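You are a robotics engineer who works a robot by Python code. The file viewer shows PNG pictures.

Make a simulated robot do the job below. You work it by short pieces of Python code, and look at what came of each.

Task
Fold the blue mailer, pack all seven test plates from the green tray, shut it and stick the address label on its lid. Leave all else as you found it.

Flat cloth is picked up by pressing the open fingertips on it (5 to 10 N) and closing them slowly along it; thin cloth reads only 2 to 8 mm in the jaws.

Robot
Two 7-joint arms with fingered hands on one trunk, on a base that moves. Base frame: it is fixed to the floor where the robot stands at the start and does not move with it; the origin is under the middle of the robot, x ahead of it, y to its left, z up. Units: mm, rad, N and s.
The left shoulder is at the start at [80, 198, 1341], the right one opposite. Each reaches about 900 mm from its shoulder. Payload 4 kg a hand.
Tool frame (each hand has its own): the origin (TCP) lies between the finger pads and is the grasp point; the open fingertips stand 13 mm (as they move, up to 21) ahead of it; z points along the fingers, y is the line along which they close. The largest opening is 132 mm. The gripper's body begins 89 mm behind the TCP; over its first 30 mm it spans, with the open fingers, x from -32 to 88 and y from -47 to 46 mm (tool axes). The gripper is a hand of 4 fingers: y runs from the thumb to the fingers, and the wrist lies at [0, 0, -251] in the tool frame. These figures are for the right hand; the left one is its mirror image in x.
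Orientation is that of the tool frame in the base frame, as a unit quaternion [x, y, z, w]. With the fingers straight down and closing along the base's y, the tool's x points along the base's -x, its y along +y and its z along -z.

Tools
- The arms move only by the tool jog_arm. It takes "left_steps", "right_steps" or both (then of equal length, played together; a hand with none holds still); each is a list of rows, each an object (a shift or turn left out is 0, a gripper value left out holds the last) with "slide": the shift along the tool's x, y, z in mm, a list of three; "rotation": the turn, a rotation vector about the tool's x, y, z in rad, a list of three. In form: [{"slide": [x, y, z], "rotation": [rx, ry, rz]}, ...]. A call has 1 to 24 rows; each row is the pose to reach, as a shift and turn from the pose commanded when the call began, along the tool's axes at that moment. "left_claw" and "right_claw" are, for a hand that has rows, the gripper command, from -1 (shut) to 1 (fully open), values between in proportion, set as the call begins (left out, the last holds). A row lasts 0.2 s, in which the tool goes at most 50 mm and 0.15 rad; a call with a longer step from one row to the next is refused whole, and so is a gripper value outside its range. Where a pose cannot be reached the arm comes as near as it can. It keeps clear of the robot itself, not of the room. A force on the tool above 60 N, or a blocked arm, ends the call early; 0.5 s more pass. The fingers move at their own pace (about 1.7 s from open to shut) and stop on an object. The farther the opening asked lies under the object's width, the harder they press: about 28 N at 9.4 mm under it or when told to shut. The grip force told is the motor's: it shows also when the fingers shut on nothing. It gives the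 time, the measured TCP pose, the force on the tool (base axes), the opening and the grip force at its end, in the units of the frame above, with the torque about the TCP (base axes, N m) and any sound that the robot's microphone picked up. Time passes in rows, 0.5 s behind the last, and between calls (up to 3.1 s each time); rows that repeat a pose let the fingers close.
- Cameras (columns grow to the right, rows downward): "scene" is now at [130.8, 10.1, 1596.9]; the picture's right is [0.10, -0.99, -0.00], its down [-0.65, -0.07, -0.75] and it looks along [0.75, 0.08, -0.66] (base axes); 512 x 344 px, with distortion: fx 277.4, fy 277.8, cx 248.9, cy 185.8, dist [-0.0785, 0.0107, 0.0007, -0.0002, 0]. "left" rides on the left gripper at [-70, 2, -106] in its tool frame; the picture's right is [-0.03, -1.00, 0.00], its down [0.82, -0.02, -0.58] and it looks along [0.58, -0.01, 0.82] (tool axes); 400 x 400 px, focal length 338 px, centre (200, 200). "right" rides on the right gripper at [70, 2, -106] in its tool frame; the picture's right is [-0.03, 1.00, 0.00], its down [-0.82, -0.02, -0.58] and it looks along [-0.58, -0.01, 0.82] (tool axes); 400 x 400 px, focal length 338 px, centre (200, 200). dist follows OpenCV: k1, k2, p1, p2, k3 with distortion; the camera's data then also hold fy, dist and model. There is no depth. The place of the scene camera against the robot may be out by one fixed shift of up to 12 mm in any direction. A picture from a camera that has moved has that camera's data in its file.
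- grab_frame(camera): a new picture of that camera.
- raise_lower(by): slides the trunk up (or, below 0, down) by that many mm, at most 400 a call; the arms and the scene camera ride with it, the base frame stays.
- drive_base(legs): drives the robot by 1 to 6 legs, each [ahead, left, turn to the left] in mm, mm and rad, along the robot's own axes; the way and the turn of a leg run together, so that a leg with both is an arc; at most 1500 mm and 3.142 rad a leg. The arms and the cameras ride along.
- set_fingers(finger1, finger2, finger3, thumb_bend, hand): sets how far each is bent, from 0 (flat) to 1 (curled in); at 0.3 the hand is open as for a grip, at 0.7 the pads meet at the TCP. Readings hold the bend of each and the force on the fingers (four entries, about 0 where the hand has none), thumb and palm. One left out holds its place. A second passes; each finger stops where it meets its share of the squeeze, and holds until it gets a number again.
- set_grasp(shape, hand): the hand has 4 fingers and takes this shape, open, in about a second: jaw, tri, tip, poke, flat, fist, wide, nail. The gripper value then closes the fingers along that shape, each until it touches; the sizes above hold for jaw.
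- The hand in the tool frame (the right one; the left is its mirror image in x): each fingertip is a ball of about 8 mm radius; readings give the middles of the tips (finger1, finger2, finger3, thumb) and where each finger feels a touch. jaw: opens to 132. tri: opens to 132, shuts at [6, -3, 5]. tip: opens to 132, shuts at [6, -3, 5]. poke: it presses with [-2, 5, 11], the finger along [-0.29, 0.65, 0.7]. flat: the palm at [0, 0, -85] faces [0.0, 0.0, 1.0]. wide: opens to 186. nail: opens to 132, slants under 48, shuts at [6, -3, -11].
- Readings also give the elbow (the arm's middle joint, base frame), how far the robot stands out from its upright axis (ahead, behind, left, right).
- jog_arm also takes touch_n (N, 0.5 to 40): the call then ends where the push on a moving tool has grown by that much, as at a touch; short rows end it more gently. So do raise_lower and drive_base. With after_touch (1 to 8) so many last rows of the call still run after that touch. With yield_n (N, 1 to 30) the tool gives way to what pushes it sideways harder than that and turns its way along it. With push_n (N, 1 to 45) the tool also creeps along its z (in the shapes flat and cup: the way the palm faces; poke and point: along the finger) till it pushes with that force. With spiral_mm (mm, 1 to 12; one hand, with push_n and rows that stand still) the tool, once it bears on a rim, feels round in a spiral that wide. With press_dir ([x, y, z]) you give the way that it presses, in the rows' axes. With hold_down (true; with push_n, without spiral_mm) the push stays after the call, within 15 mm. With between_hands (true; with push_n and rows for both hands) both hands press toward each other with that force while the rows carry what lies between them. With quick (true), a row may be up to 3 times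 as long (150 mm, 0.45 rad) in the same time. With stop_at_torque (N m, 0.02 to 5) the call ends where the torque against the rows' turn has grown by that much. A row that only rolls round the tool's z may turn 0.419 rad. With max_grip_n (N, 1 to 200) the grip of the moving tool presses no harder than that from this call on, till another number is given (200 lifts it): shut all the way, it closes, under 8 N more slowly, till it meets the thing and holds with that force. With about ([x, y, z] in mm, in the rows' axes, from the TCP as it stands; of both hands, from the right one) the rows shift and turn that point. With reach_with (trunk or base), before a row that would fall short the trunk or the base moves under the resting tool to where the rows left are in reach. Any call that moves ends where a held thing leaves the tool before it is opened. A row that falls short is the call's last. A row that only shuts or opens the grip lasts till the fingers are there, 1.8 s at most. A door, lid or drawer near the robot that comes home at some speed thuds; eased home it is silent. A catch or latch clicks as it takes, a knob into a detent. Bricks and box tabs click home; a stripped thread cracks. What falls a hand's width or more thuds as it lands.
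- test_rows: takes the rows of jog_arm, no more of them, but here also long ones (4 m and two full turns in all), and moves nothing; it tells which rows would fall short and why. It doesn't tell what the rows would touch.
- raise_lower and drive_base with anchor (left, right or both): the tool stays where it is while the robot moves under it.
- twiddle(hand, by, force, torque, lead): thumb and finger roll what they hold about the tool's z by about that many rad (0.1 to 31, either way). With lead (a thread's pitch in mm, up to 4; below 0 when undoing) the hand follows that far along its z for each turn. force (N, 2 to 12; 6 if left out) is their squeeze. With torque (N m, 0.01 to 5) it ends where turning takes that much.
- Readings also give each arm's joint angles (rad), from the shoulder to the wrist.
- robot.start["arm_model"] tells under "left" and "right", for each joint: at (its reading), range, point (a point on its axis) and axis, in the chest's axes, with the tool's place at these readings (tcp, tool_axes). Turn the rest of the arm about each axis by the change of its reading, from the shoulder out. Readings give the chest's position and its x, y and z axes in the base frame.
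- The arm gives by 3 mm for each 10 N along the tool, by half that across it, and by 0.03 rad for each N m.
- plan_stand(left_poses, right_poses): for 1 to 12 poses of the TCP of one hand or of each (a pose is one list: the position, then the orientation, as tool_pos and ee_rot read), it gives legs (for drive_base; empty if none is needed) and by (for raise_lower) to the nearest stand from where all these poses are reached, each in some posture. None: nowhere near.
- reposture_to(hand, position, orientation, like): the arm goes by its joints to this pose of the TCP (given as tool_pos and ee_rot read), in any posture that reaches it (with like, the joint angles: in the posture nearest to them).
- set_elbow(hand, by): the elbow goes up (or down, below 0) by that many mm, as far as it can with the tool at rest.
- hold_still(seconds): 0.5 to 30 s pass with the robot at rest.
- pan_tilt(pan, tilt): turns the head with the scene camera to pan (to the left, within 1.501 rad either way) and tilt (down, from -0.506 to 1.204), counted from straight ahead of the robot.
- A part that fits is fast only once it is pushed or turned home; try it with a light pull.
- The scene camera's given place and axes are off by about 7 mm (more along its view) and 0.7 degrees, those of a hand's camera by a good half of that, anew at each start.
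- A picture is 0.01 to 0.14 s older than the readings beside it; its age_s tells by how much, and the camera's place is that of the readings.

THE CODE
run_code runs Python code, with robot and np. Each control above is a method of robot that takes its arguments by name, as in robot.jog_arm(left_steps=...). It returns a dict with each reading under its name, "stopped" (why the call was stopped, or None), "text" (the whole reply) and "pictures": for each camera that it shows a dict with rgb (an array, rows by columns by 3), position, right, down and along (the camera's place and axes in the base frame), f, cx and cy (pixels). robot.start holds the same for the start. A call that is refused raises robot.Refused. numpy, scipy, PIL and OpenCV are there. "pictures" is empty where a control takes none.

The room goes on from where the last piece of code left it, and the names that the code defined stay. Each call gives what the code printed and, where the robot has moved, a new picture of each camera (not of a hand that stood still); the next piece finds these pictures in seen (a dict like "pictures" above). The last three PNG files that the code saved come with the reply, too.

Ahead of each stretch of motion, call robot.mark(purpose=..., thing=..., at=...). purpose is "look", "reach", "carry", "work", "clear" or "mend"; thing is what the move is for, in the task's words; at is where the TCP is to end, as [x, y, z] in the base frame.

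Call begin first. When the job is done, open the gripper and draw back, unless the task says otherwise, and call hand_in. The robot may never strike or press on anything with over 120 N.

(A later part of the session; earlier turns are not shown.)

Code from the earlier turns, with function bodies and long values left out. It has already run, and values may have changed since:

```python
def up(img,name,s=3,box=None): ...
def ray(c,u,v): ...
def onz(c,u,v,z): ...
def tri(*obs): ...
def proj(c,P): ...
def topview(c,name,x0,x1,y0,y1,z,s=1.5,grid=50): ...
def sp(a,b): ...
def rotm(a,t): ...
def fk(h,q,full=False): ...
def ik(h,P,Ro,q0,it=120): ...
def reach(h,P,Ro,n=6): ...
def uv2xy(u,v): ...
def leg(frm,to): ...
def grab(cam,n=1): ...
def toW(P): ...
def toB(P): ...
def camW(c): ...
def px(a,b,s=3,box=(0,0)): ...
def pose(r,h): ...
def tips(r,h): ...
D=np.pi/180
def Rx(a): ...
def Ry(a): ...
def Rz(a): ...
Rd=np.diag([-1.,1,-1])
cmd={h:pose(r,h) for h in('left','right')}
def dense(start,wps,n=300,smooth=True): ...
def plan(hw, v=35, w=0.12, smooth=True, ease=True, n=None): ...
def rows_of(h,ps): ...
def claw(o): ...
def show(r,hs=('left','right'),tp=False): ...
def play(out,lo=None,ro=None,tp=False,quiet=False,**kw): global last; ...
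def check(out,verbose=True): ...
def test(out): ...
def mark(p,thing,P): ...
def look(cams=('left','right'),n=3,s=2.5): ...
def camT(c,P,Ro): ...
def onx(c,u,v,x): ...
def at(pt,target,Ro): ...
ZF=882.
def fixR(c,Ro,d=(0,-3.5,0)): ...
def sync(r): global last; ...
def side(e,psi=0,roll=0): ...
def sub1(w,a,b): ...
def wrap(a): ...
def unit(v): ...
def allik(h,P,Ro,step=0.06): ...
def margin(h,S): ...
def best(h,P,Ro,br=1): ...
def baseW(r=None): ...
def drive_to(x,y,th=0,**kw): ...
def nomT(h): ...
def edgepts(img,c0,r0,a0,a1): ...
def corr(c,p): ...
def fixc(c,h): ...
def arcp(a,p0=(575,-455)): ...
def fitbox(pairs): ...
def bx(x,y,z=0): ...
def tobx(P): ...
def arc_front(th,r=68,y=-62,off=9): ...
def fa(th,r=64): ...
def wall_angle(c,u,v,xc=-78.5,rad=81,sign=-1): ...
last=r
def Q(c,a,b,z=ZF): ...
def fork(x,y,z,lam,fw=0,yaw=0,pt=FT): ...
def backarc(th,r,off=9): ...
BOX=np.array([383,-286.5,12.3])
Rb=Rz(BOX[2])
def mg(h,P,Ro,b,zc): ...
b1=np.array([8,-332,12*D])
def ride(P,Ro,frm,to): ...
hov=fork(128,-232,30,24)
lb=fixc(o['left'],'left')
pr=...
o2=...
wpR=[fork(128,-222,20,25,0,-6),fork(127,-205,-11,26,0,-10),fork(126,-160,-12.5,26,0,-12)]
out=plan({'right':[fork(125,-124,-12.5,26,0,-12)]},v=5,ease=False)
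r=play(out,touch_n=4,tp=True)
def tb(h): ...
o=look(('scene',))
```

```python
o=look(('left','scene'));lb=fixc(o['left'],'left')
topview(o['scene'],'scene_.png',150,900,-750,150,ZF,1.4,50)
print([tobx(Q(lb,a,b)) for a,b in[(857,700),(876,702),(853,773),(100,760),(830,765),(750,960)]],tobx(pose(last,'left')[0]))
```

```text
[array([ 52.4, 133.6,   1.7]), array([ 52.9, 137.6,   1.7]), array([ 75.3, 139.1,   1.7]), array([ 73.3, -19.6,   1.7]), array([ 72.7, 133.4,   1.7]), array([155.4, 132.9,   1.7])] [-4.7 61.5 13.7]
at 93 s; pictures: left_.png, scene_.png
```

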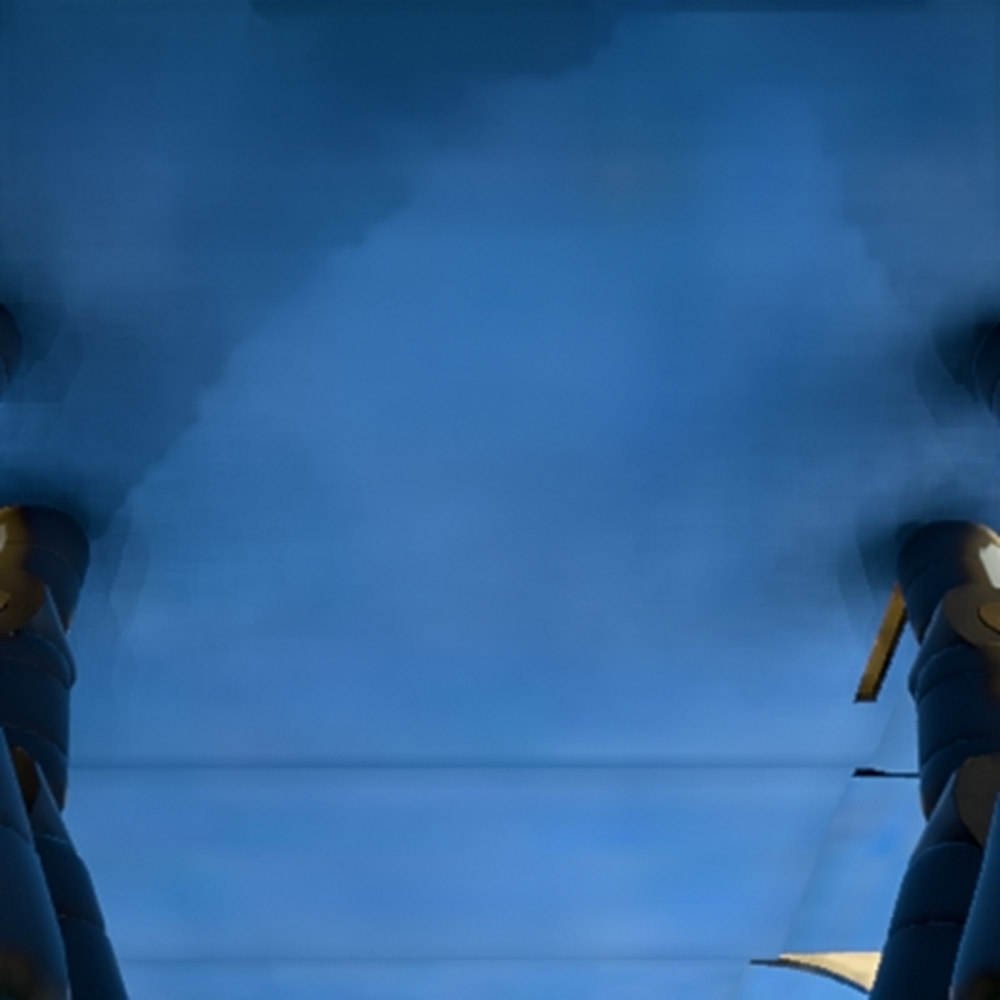

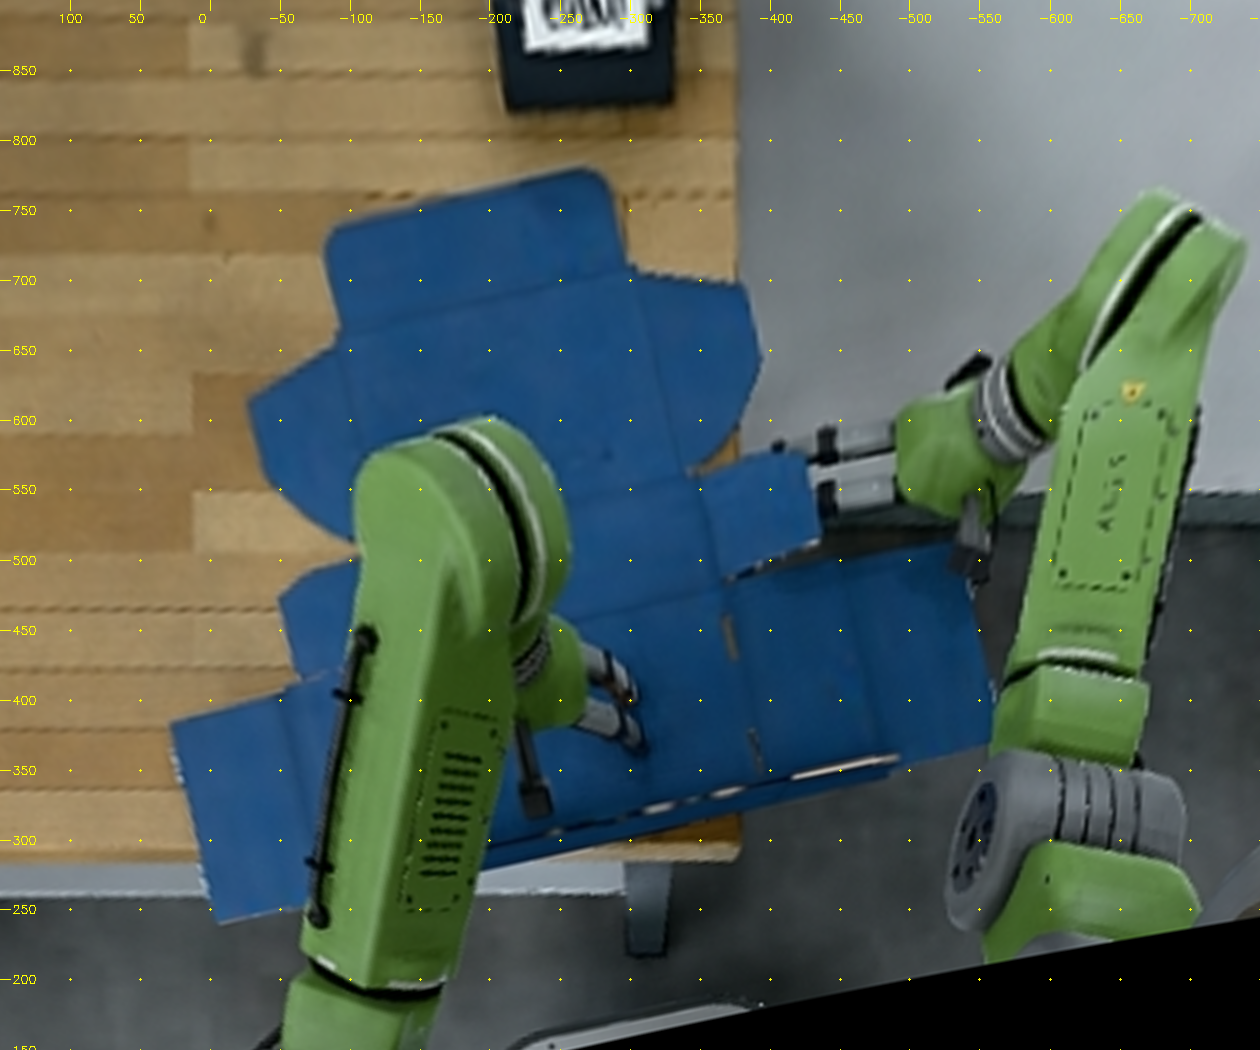

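```python
BOX0=np.array([372.9,-266.2,12.0]);piv=pose(last,'left')[0][:2]
def rotbox(a): return np.r_[piv+Rz(a)[:2,:2]@(BOX0[:2]-piv),BOX0[2]+a]
def KPs():
    return {'A0':fork(130,-126,-12,26),'A2':fork(138,-120,13,26),'A45':fork(128,-112,38,25),'A90':fork(89,-108,63,19),'A128':fork(49,-108,56,12),
'B0':fork(90,-170,55,12),'B1':fork(-5,-100,55,12),'C0':fork(-130,-175,55,12),'C1':fork(-35,-100,55,12),
'D0':fork(-18,-262,-14,25),'D45':fork(-18,-200,100,22),'D90':fork(-18,-100,130,15),'D150':fork(-18,-60,80,8),'D180':(bx(0,-116,30),Rb@Rd)}
b=baseW();print(toW(last['chest position']))
for a in(-9,-12):
    BOX=rotbox(a);Rb=Rz(BOX[2]);print(a,BOX,bx(130,-119))
    for zc in(1340,1380):
        print(zc,{k:round(float(mg('right',*v,(b[0],b[1],b[2]/D),zc)),2) for k,v in KPs().items()})
```

```text
[   5.7 -333.9 1345.8]
-9 [ 366.7 -266.9    3. ] [ 502.8 -378.9  880.3]
1340 {'A0': 0.11, 'A2': 0.18, 'A45': 0.28, 'A90': 0.35, 'A128': 0.39, 'B0': 0.32, 'B1': 0.32, 'C0': 0.11, 'C1': 0.23, 'D0': 0.33, 'D45': 0.11, 'D90': 0.09, 'D150': 0.25, 'D180': 0.3}
1380 {'A0': -1.0, 'A2': 0.03, 'A45': 0.1, 'A90': 0.35, 'A128': 0.39, 'B0': 0.41, 'B1': 0.39, 'C0': 0.22, 'C1': 0.39, 'D0': 0.33, 'D45': 0.23, 'D90': 0.19, 'D150': 0.31, 'D180': 0.4}
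-12 [ 364.7 -266.9    0. ] [ 494.7 -385.9  880.3]
1340 {'A0': 0.1, 'A2': 0.16, 'A45': 0.26, 'A90': 0.34, 'A128': 0.4, 'B0': 0.33, 'B1': 0.27, 'C0': 0.11, 'C1': 0.24, 'D0': 0.33, 'D45': 0.12, 'D90': 0.03, 'D150': 0.21, 'D180': 0.28}
1380 {'A0': -1.0, 'A2': 0.02, 'A45': 0.17, 'A90': 0.34, 'A128': 0.4, 'B0': 0.4, 'B1': 0.41, 'C0': 0.23, 'C1': 0.41, 'D0': 0.33, 'D45': 0.2, 'D90': 0.23, 'D150': 0.31, 'D180': 0.4}
at 93 s; pictures: none, as the robot has not moved
```

```python
BOX=BOX0.copy();Rb=Rz(BOX[2])
mark('mend','blue mailer (turn it back over the table end)',[450,-600,816])
r=play({'left':[cmd['left']]*2},push_n=6,hold_down=True)
cmd['right']=pose(r,'right');PL,RL0=cmd['left']
wpR=[fork(130,-215,-11,26,0,-12),fork(105,-240,-12,26,0,-12),fork(88,-240,-12,26,0,-12)]
wpL=[(PL,RL0)]*3
for a in(-4,-8,-12):
    BOX=rotbox(a);Rb=Rz(BOX[2]);wpR.append(fork(84,-240,-12,26,0,-12-a));wpL.append((PL,Rz(a)@RL0))
out=plan({'right':wpR,'left':wpL},v=16);check(out)
r=play(out,tp=True)
o=look(('left','scene'));lb=fixc(o['left'],'left')
topview(o['scene'],'scene_.png',150,900,-750,150,ZF,1.4,50)
```

```text
left P [ 365.8 -227.3  896. ] dP [0. 0. 0.] dR0.000 F [-0.2  2.2  5.3] open 131.5 grip 0.1 ff [1.1, 1.0, 1.5, 0.1, 2.8, 0.0] q [-0.53, -0.4, 0.88, 1.5, 2.06, 2.62, 1.02]
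  > left_touch: [[-18.0, 73.2, 11.9], [18.2, 73.0, 12.3], [17.6, -71.5, 12.7], [-18.2, -70.9, 13.6]]
  > right_touch: [[19.2, 112.1, -11.2], -, -, -]
  > left joints allow a turn about the tool's z of: [4.363, -2.094]
right 13 rows, worst ik 0.1 q end [0.73, -0.15, 0.61, 1.21, 2.64, 2.41, 0.23]
left 13 rows, worst ik 0.1 q end [-0.53, -0.42, 0.92, 1.46, 2.08, 2.59, 0.83]
right P [ 466.8 -591.2  815.1] dP [ 0.1  0.3 -0.8] dR0.008 F [ 1.3 -0.1  0.9] open 184.6 grip 0.1 ff [1.1, 0.0, 0.1, 0.0, 0.0, 0.0] q [0.73, -0.18, 0.68, 1.16, 2.66, 2.38, 0.25]
   tips [[449.7, -505.6, 871.0], [485.5, -505.6, 871.3], [483.6, -687.8, 781.4], [447.2, -686.8, 783.6]] bend [0.02, 0.02, 0.03, 0.0]
left P [ 365.1 -227.9  895.3] dP [-0.7 -0.5 -0.7] dR0.009 F [-0.6 -0.3  5.9] open 131.7 grip 0.0 ff [1.4, 1.2, 1.4, 0.0, 2.3, 0.0] q [-0.53, -0.42, 0.9, 1.48, 2.09, 2.58, 0.84]
   tips [[347.4, -303.0, 890.5], [383.4, -302.7, 889.5], [382.9, -152.5, 890.4], [345.2, -153.1, 890.1]] bend [0.29, 0.3, 0.29, 0.3]
  > left_touch: [[-17.8, 74.6, 12.1], [18.1, 73.6, 11.9], [17.8, -75.1, 11.7], [-19.3, -74.5, 12.5]]
  > right_touch: [[26.9, 96.3, -23.4], -, -, -]
  > left joints allow a turn about the tool's z of: [4.189, -2.269]
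  > right joints allow a turn about the tool's z of: [2.793, -3.316]
at 97 s; pictures: scene, right, left, left_.png, scene_.png
```

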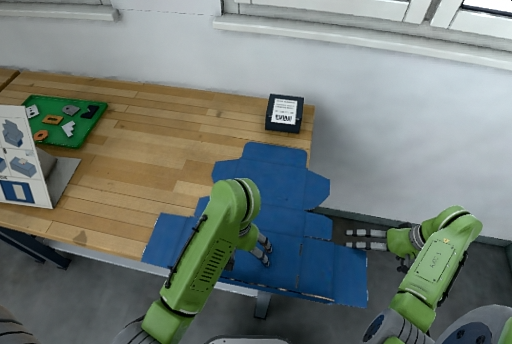

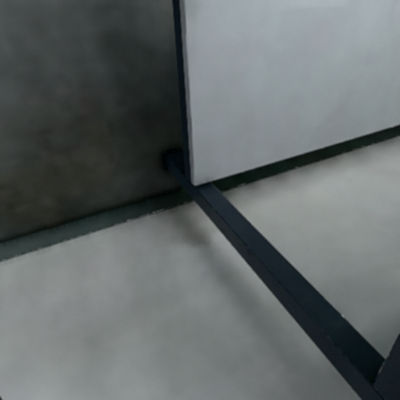

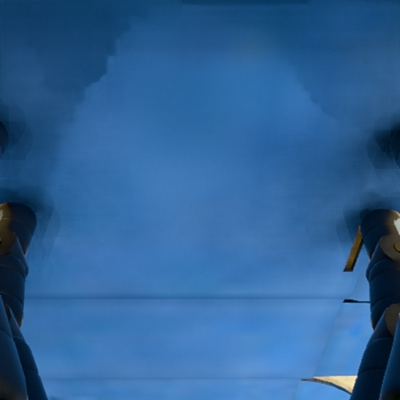

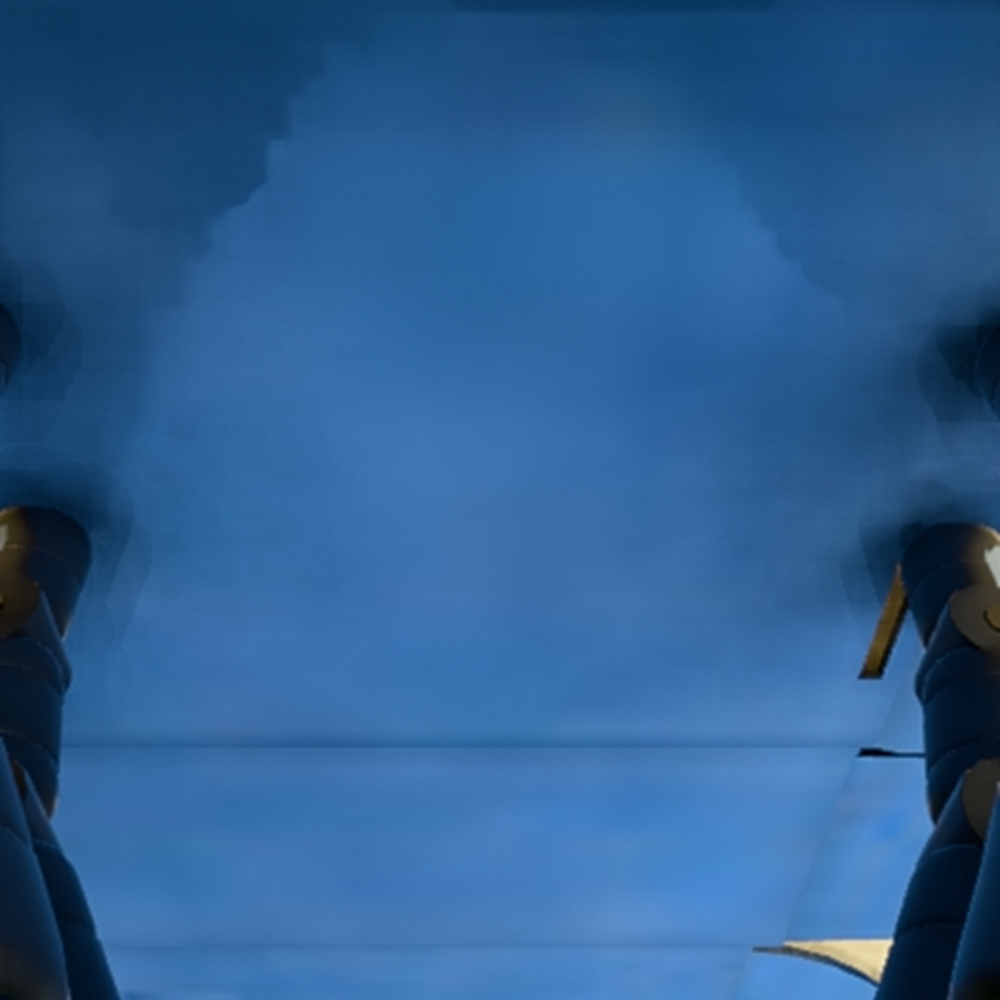

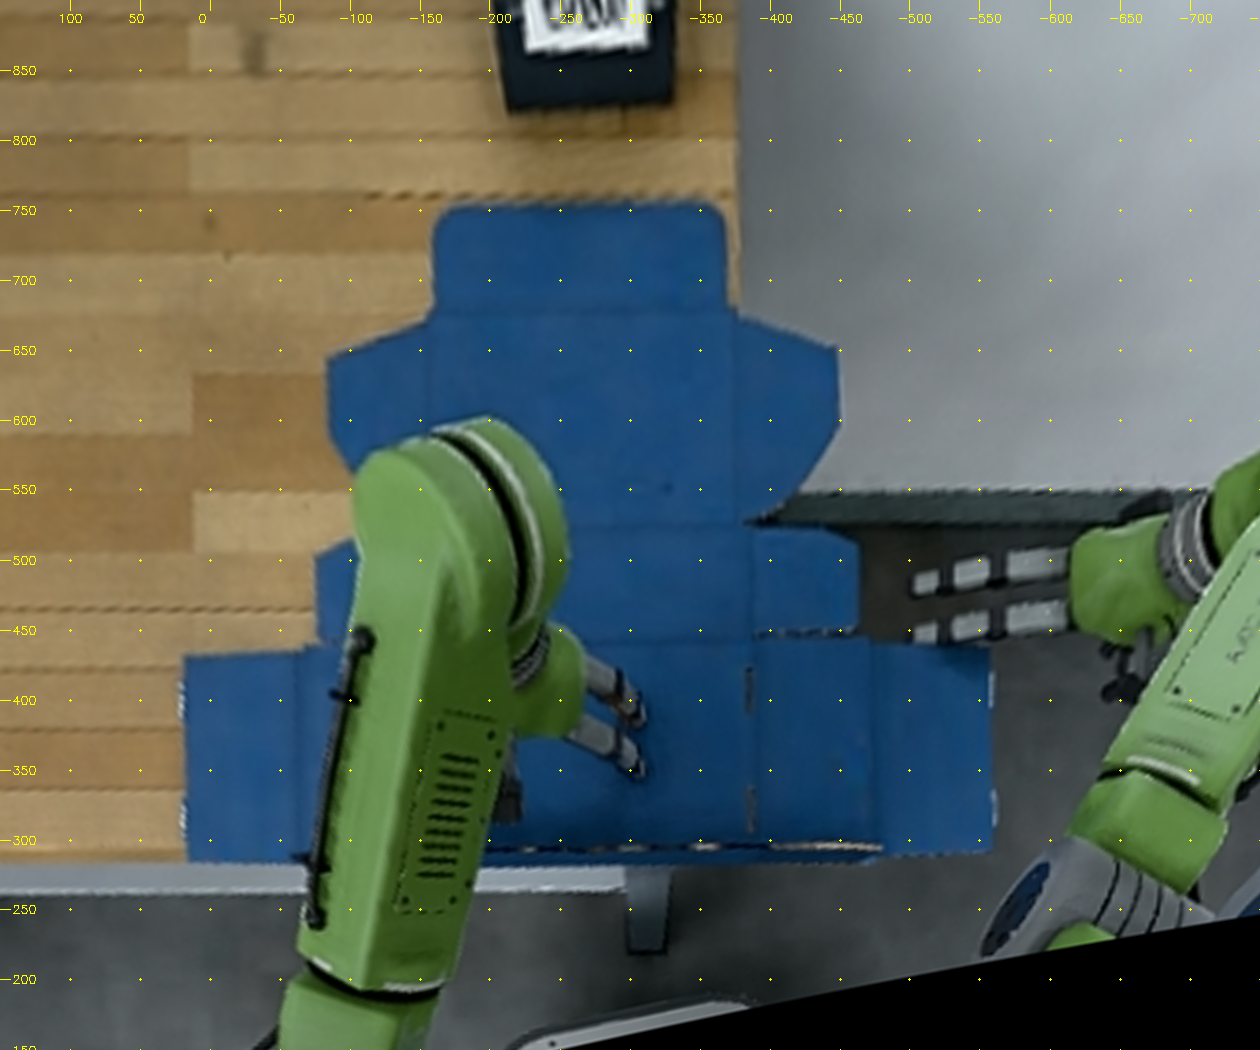

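```python
print([Q(lb,a,b) for a,b in[(858,678),(880,678),(100,744),(830,746)]])
pr=[((58,111.6),Q(lb,858,678)),((58,115.4),Q(lb,880,678))]
a_,b_=Q(lb,100,744),Q(lb,830,746);ang=-np.arctan2(b_[0]-a_[0],b_[1]-a_[1])/D
BOX=np.r_[(pr[0][1][:2]+pr[1][1][:2])/2-Rz(ang)[:2,:2]@[58,113.5],ang];Rb=Rz(BOX[2]);print(BOX,tobx(cmd['left'][0]))
PL,RL0=cmd['left']
mark('reach','back wall of the blue mailer',fork(132,-124,-12,26)[0])
out=plan({'right':[fork(110,-238,-12,26),fork(132,-212,-12,26)],'left':[(PL+[-6,0,1.5],RL0),(PL+[-11,0,0],RL0)]},v=16)
r=play(out,quiet=True)
mark('work','floor of the blue mailer (hold it down)',cmd['left'][0])
r=play({'left':[cmd['left']]*3},push_n=32,hold_down=True)
mark('work','back wall of the blue mailer',fork(49,-108,56,12)[0])
def ba(t,r_,y,l): x,z=backarc(t,r_);return fork(x,y,z,l)
ytab=tobx([495,-386,880])[1];print(ytab)
wp=[fork(133,-160,-12.5,26),fork(134,ytab-4,-12,26),fork(135,ytab-3,2,26),fork(135,ytab+3,15,26),ba(32,58,-114,25),ba(50,60,-110,24),ba(70,62,-108,22)]
out=plan({'right':wp},v=13);check(out)
r=play(out,tp=True);show(r,('left',));print(tb('right'))
o=look(('left','scene'))
```

```text
[array([ 417.2, -156.5,  882. ]), array([ 417.1, -152.2,  882. ]), array([ 439.8, -307.4,  882. ]), array([ 437.6, -156.8,  882. ])]
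[ 360.9 -268.7    0.9] [ 5.6 41.3 15.7]
left P [ 356.  -229.4  893.8] dP [0. 0. 0.] dR0.000 F [-0.6  2.9 33.7] open 131.6 grip 0.2 ff [12.7, 4.0, 3.0, 0.1, 13.7, 0.1] q [-0.54, -0.44, 0.89, 1.52, 2.1, 2.58, 0.85]
  > left_touch: [[-19.9, 77.9, 9.9], [18.0, 74.1, 11.7], [17.3, -75.1, 11.5], [-20.6, -79.6, 11.6]]
  > left joints allow a turn about the tool's z of: [4.189, -2.269]
-119.27193865661165
right 15 rows, worst ik 0.2 q end [0.34, -0.27, 0.81, 1.36, 2.57, 2.49, 0.59]
right P [ 492.2 -460.7  890.4] dP [0.7 2.2 0.3] dR0.017 F [ 2.2 -1.1 -3.7] open 184.2 grip 0.0 ff [5.1, 0.0, 0.0, 0.1, 0.0, 0.0] q [0.34, -0.28, 0.81, 1.38, 2.56, 2.5, 0.6]
   tips [[474.8, -364.6, 952.2], [509.8, -371.2, 939.2], [509.8, -559.4, 864.5], [473.4, -558.6, 866.7]] bend [0.0, 0.03, 0.03, 0.0]
  > left_touch: [[-18.8, 77.7, 10.5], [18.2, 76.2, 11.5], [18.2, -74.1, 11.0], [-20.2, -79.0, 11.1]]
  > right_touch: [[22.6, 99.4, -40.7], -, -, -]
  > right joints allow a turn about the tool's z of: [2.618, -3.665]
left P [ 357.1 -225.4  893.3] dP [ 1.2  4.  -0.5] dR0.015 F [-2.4  5.3 33.4] open 132.1 grip 0.0 ff [9.4, 6.9, 4.3, 0.0, 13.2, 0.0] q [-0.54, -0.44, 0.89, 1.52, 2.09, 2.58, 0.87]
  > left_touch: [[-18.8, 77.7, 10.5], [18.2, 76.2, 11.5], [18.2, -74.1, 11.0], [-20.2, -79.0, 11.1]]
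  > right_touch: [[22.6, 99.4, -40.7], -, -, -]
  > right joints allow a turn about the tool's z of: [2.618, -3.665]
[[112.4, -97.6, 71.9], [147.3, -104.7, 58.9], [144.5, -292.9, -15.8], [108.1, -291.5, -13.6]]
at 103 s; pictures: scene, right, left, left_.png, scene_.png
```

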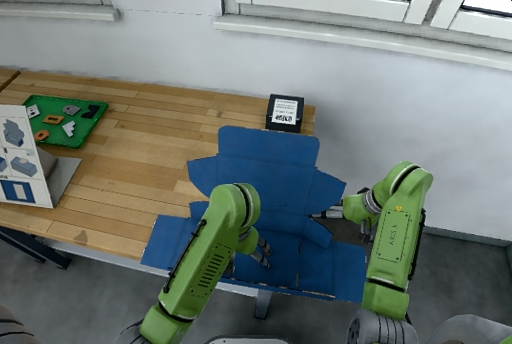

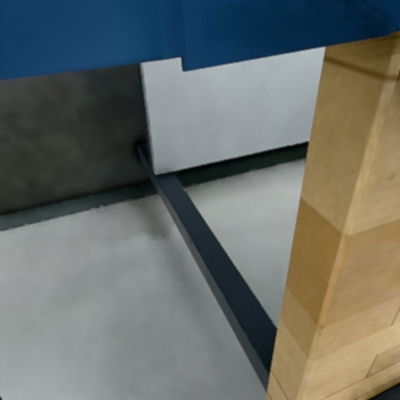

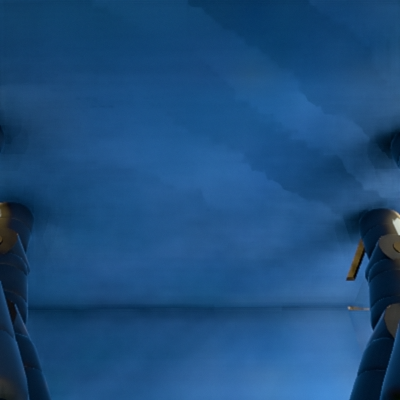

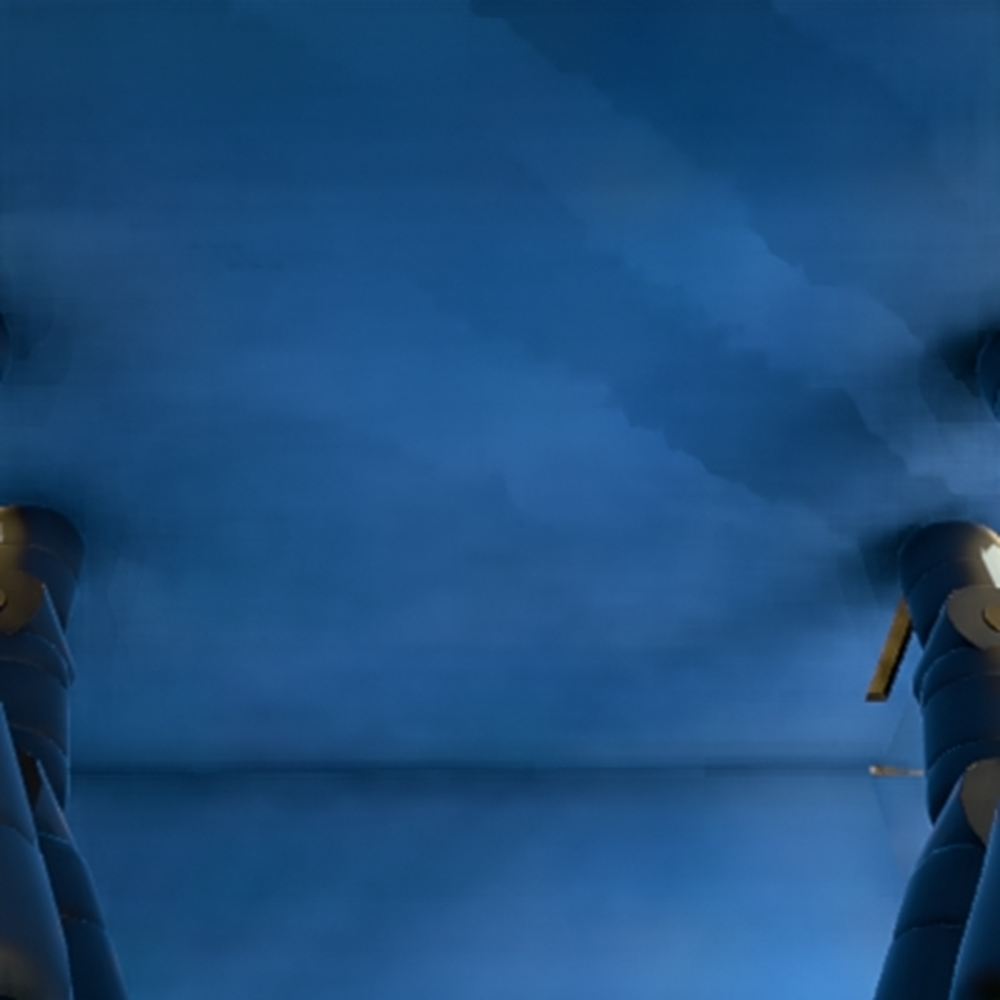

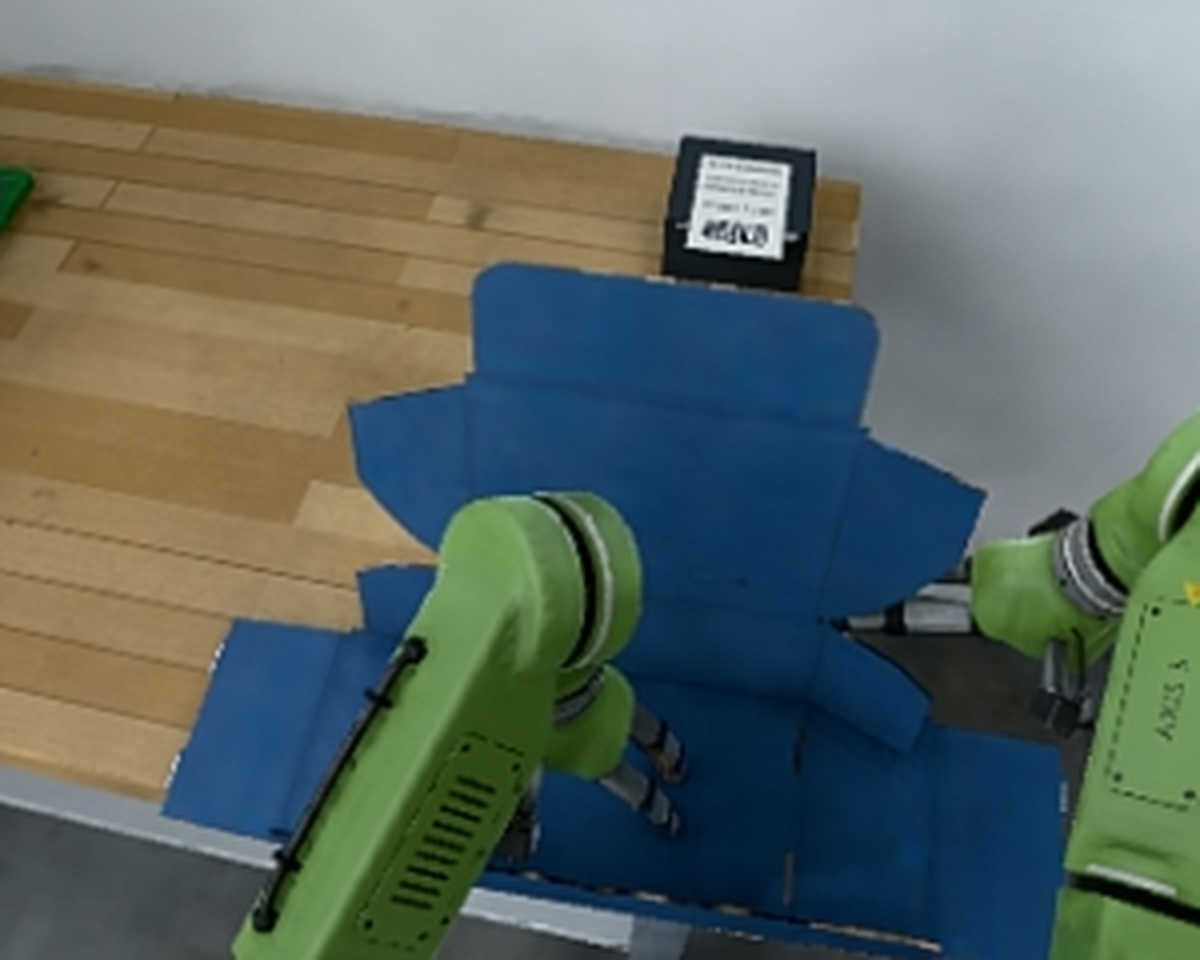

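```python
wp=[ba(88,54,-103,19),ba(105,55,-101,15),ba(118,57,-101,13)]
out=plan({'right':wp},v=11);check(out)
r=play(out,tp=True);show(r,('left',));print(tb('right'),tb('left'))
o=look(('left','scene','right'))
```

```text
right 6 rows, worst ik 0.1 q end [0.25, -0.51, 0.96, 1.52, 2.33, 2.59, 0.56]
right P [ 446.  -463.6  904.3] dP [ 3.  -0.9  0.5] dR0.033 F [ 8.7 -4.7 -0.1] open 184.1 grip 0.1 ff [7.8, 0.0, 0.0, 0.1, 0.0, 0.0] q [0.25, -0.5, 0.95, 1.52, 2.33, 2.59, 0.59]
   tips [[430.3, -360.1, 950.4], [465.5, -368.3, 939.5], [461.7, -565.4, 892.9], [425.0, -564.5, 895.3]] bend [0.0, 0.03, 0.03, 0.0]
  > left_touch: [[-20.5, 78.0, 9.5], [17.2, 77.0, 11.6], [17.9, -75.4, 11.9], [-20.6, -80.5, 10.1]]
  > right_touch: [[24.1, 110.1, -19.9], -, -, -]
  > right joints allow a turn about the tool's z of: [2.618, -2.094]
left P [ 356.2 -227.7  893.8] dP [0.2 1.7 0. ] dR0.007 F [-2.6  5.  33.6] open 131.9 grip 0.0 ff [9.2, 8.0, 4.8, 0.1, 12.8, 0.0] q [-0.54, -0.44, 0.89, 1.52, 2.09, 2.58, 0.85]
  > left_touch: [[-20.5, 78.0, 9.5], [17.2, 77.0, 11.6], [17.9, -75.4, 11.9], [-20.6, -80.5, 10.1]]
  > right_touch: [[24.1, 110.1, -19.9], -, -, -]
  > right joints allow a turn about the tool's z of: [2.618, -2.094]
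[[68.0, -92.4, 70.1], [103.1, -101.2, 59.2], [96.3, -298.1, 12.6], [59.7, -296.7, 15.0]] [[-22.9, -34.6, 7.6], [13.3, -33.6, 8.7], [15.6, 115.2, 8.9], [-20.3, 116.6, 8.1]]
at 105 s; pictures: scene, right, left_.png, scene_.png, right_.png
```

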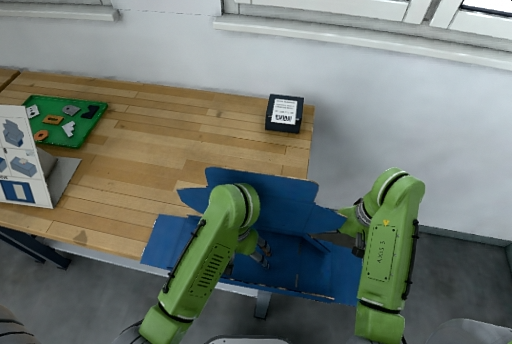

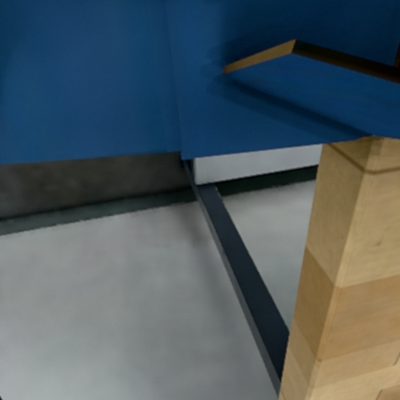

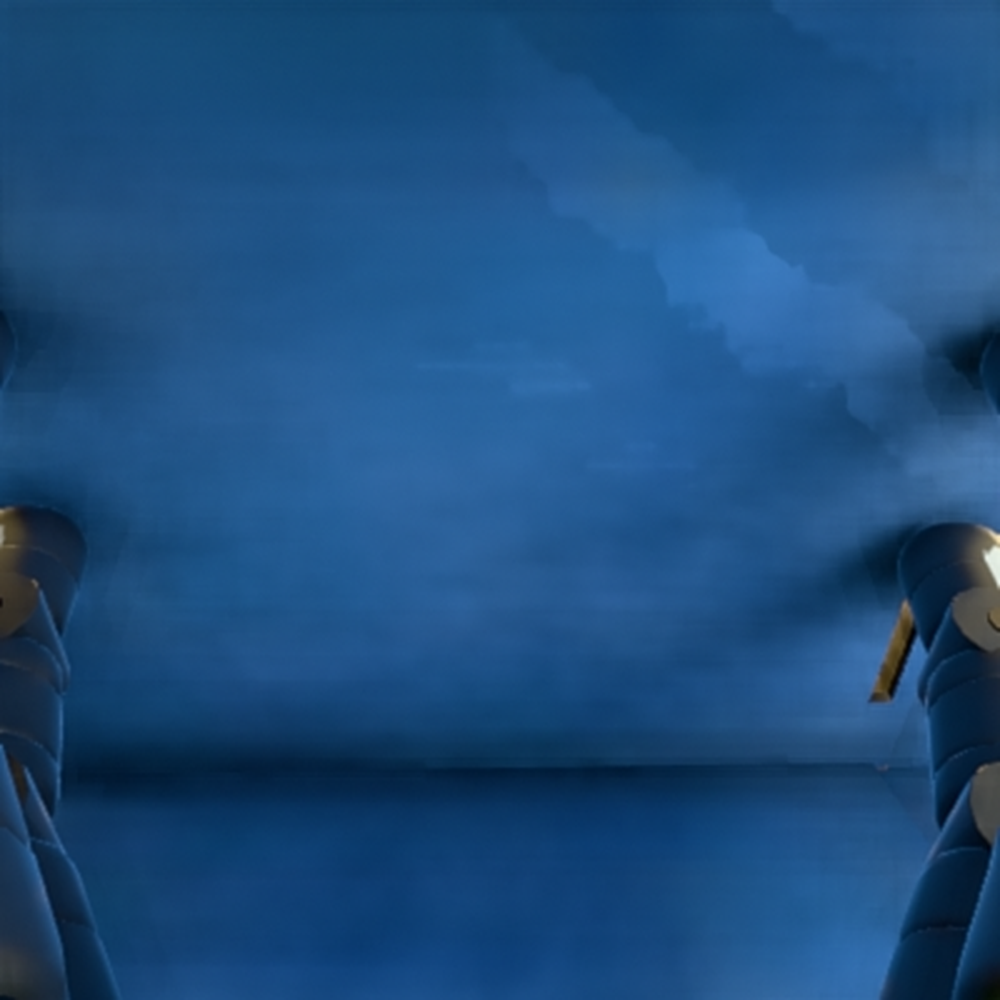

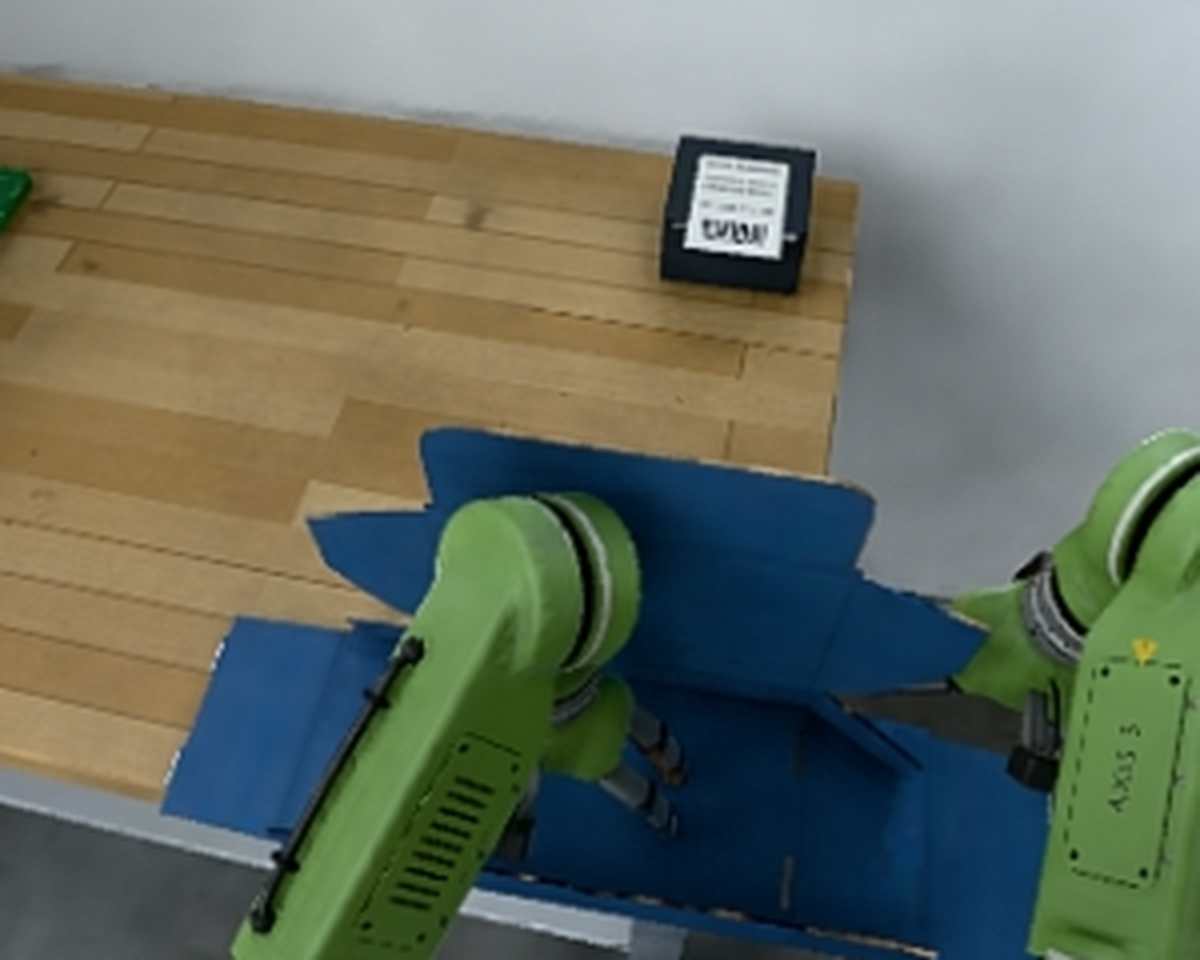

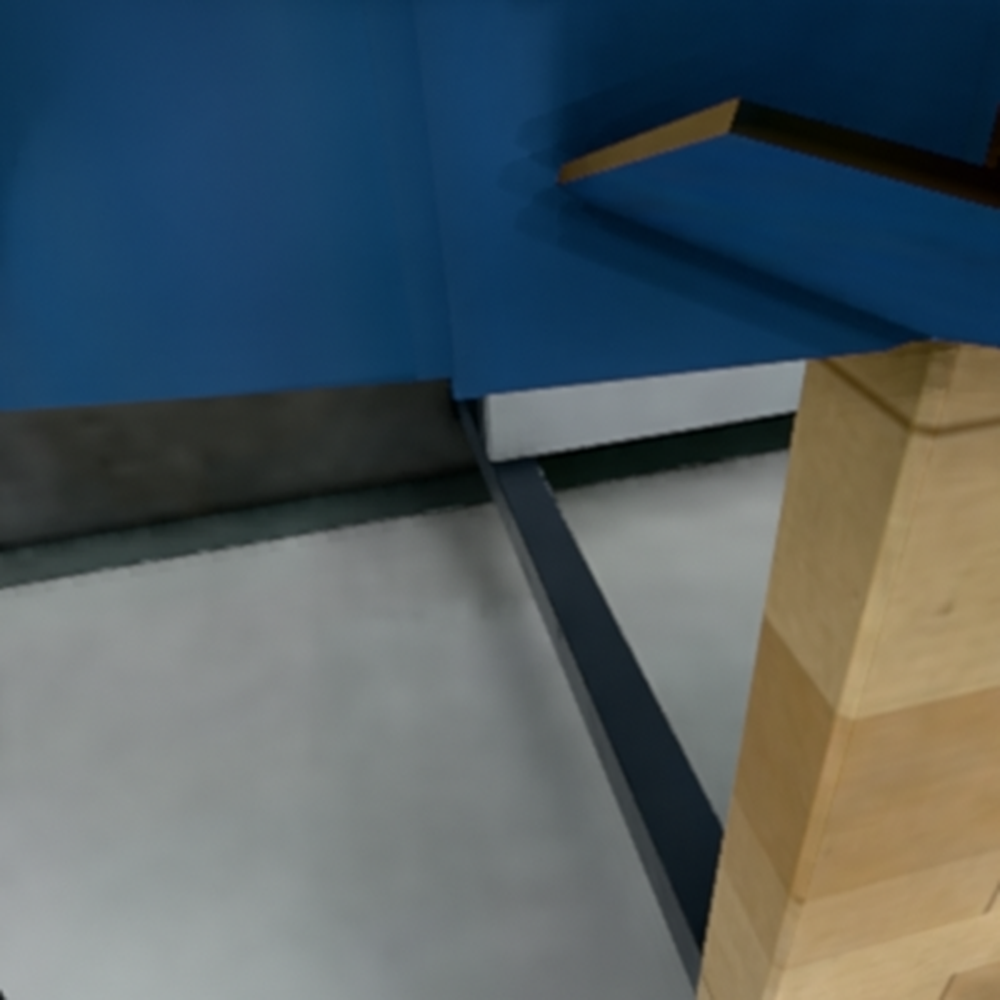

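```python
wp=[fork(50,-101,52,12),fork(38,-101,46,11)]
out=plan({'right':wp},v=7);check(out)
r=play(out,tp=True);show(r,('left',));print(tb('right'),tb('left'))
o=look(('left','scene','right'))
```

```text
right 5 rows, worst ik 0.1 q end [0.22, -0.59, 0.95, 1.6, 2.31, 2.56, 0.59]
right P [ 424.1 -463.9  899.3] dP [4.3 0.3 1.7] dR0.043 F [10.6 -4.4  0.9] open 184.1 grip 0.0 ff [10.6, 0.0, 0.1, 0.0, 0.1, 0.0] q [0.23, -0.58, 0.94, 1.6, 2.32, 2.58, 0.62]
   tips [[409.1, -357.3, 945.6], [444.6, -367.9, 932.0], [439.0, -566.0, 890.4], [402.3, -564.8, 892.9]] bend [0.0, 0.03, 0.03, 0.0]
  > left_touch: [[-18.8, 78.6, 10.7], [17.5, 75.2, 10.9], [17.4, -74.9, 10.8], [-21.1, -77.2, 10.9]]
  > right_touch: [[23.6, 111.5, -20.4], -, -, -]
  > right joints allow a turn about the tool's z of: [2.618, -1.047]
left P [ 355.1 -228.7  894.8] dP [-0.9  0.7  1. ] dR0.014 F [-5.4  4.3 34.6] open 132.4 grip 0.1 ff [10.5, 6.1, 5.6, 0.0, 11.6, 0.0] q [-0.54, -0.44, 0.9, 1.52, 2.09, 2.58, 0.84]
  > left_touch: [[-18.8, 78.6, 10.7], [17.5, 75.2, 10.9], [17.4, -74.9, 10.8], [-21.1, -77.2, 10.9]]
  > right_touch: [[23.6, 111.5, -20.4], -, -, -]
  > right joints allow a turn about the tool's z of: [2.618, -1.047]
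[[46.9, -89.3, 65.3], [82.2, -100.4, 51.7], [73.6, -298.4, 10.1], [36.9, -296.7, 12.6]] [[-23.7, -34.6, 8.9], [11.3, -34.8, 9.5], [14.2, 113.7, 9.3], [-21.6, 114.6, 10.0]]
at 106 s; pictures: scene, right, left_.png, scene_.png, right_.png
```

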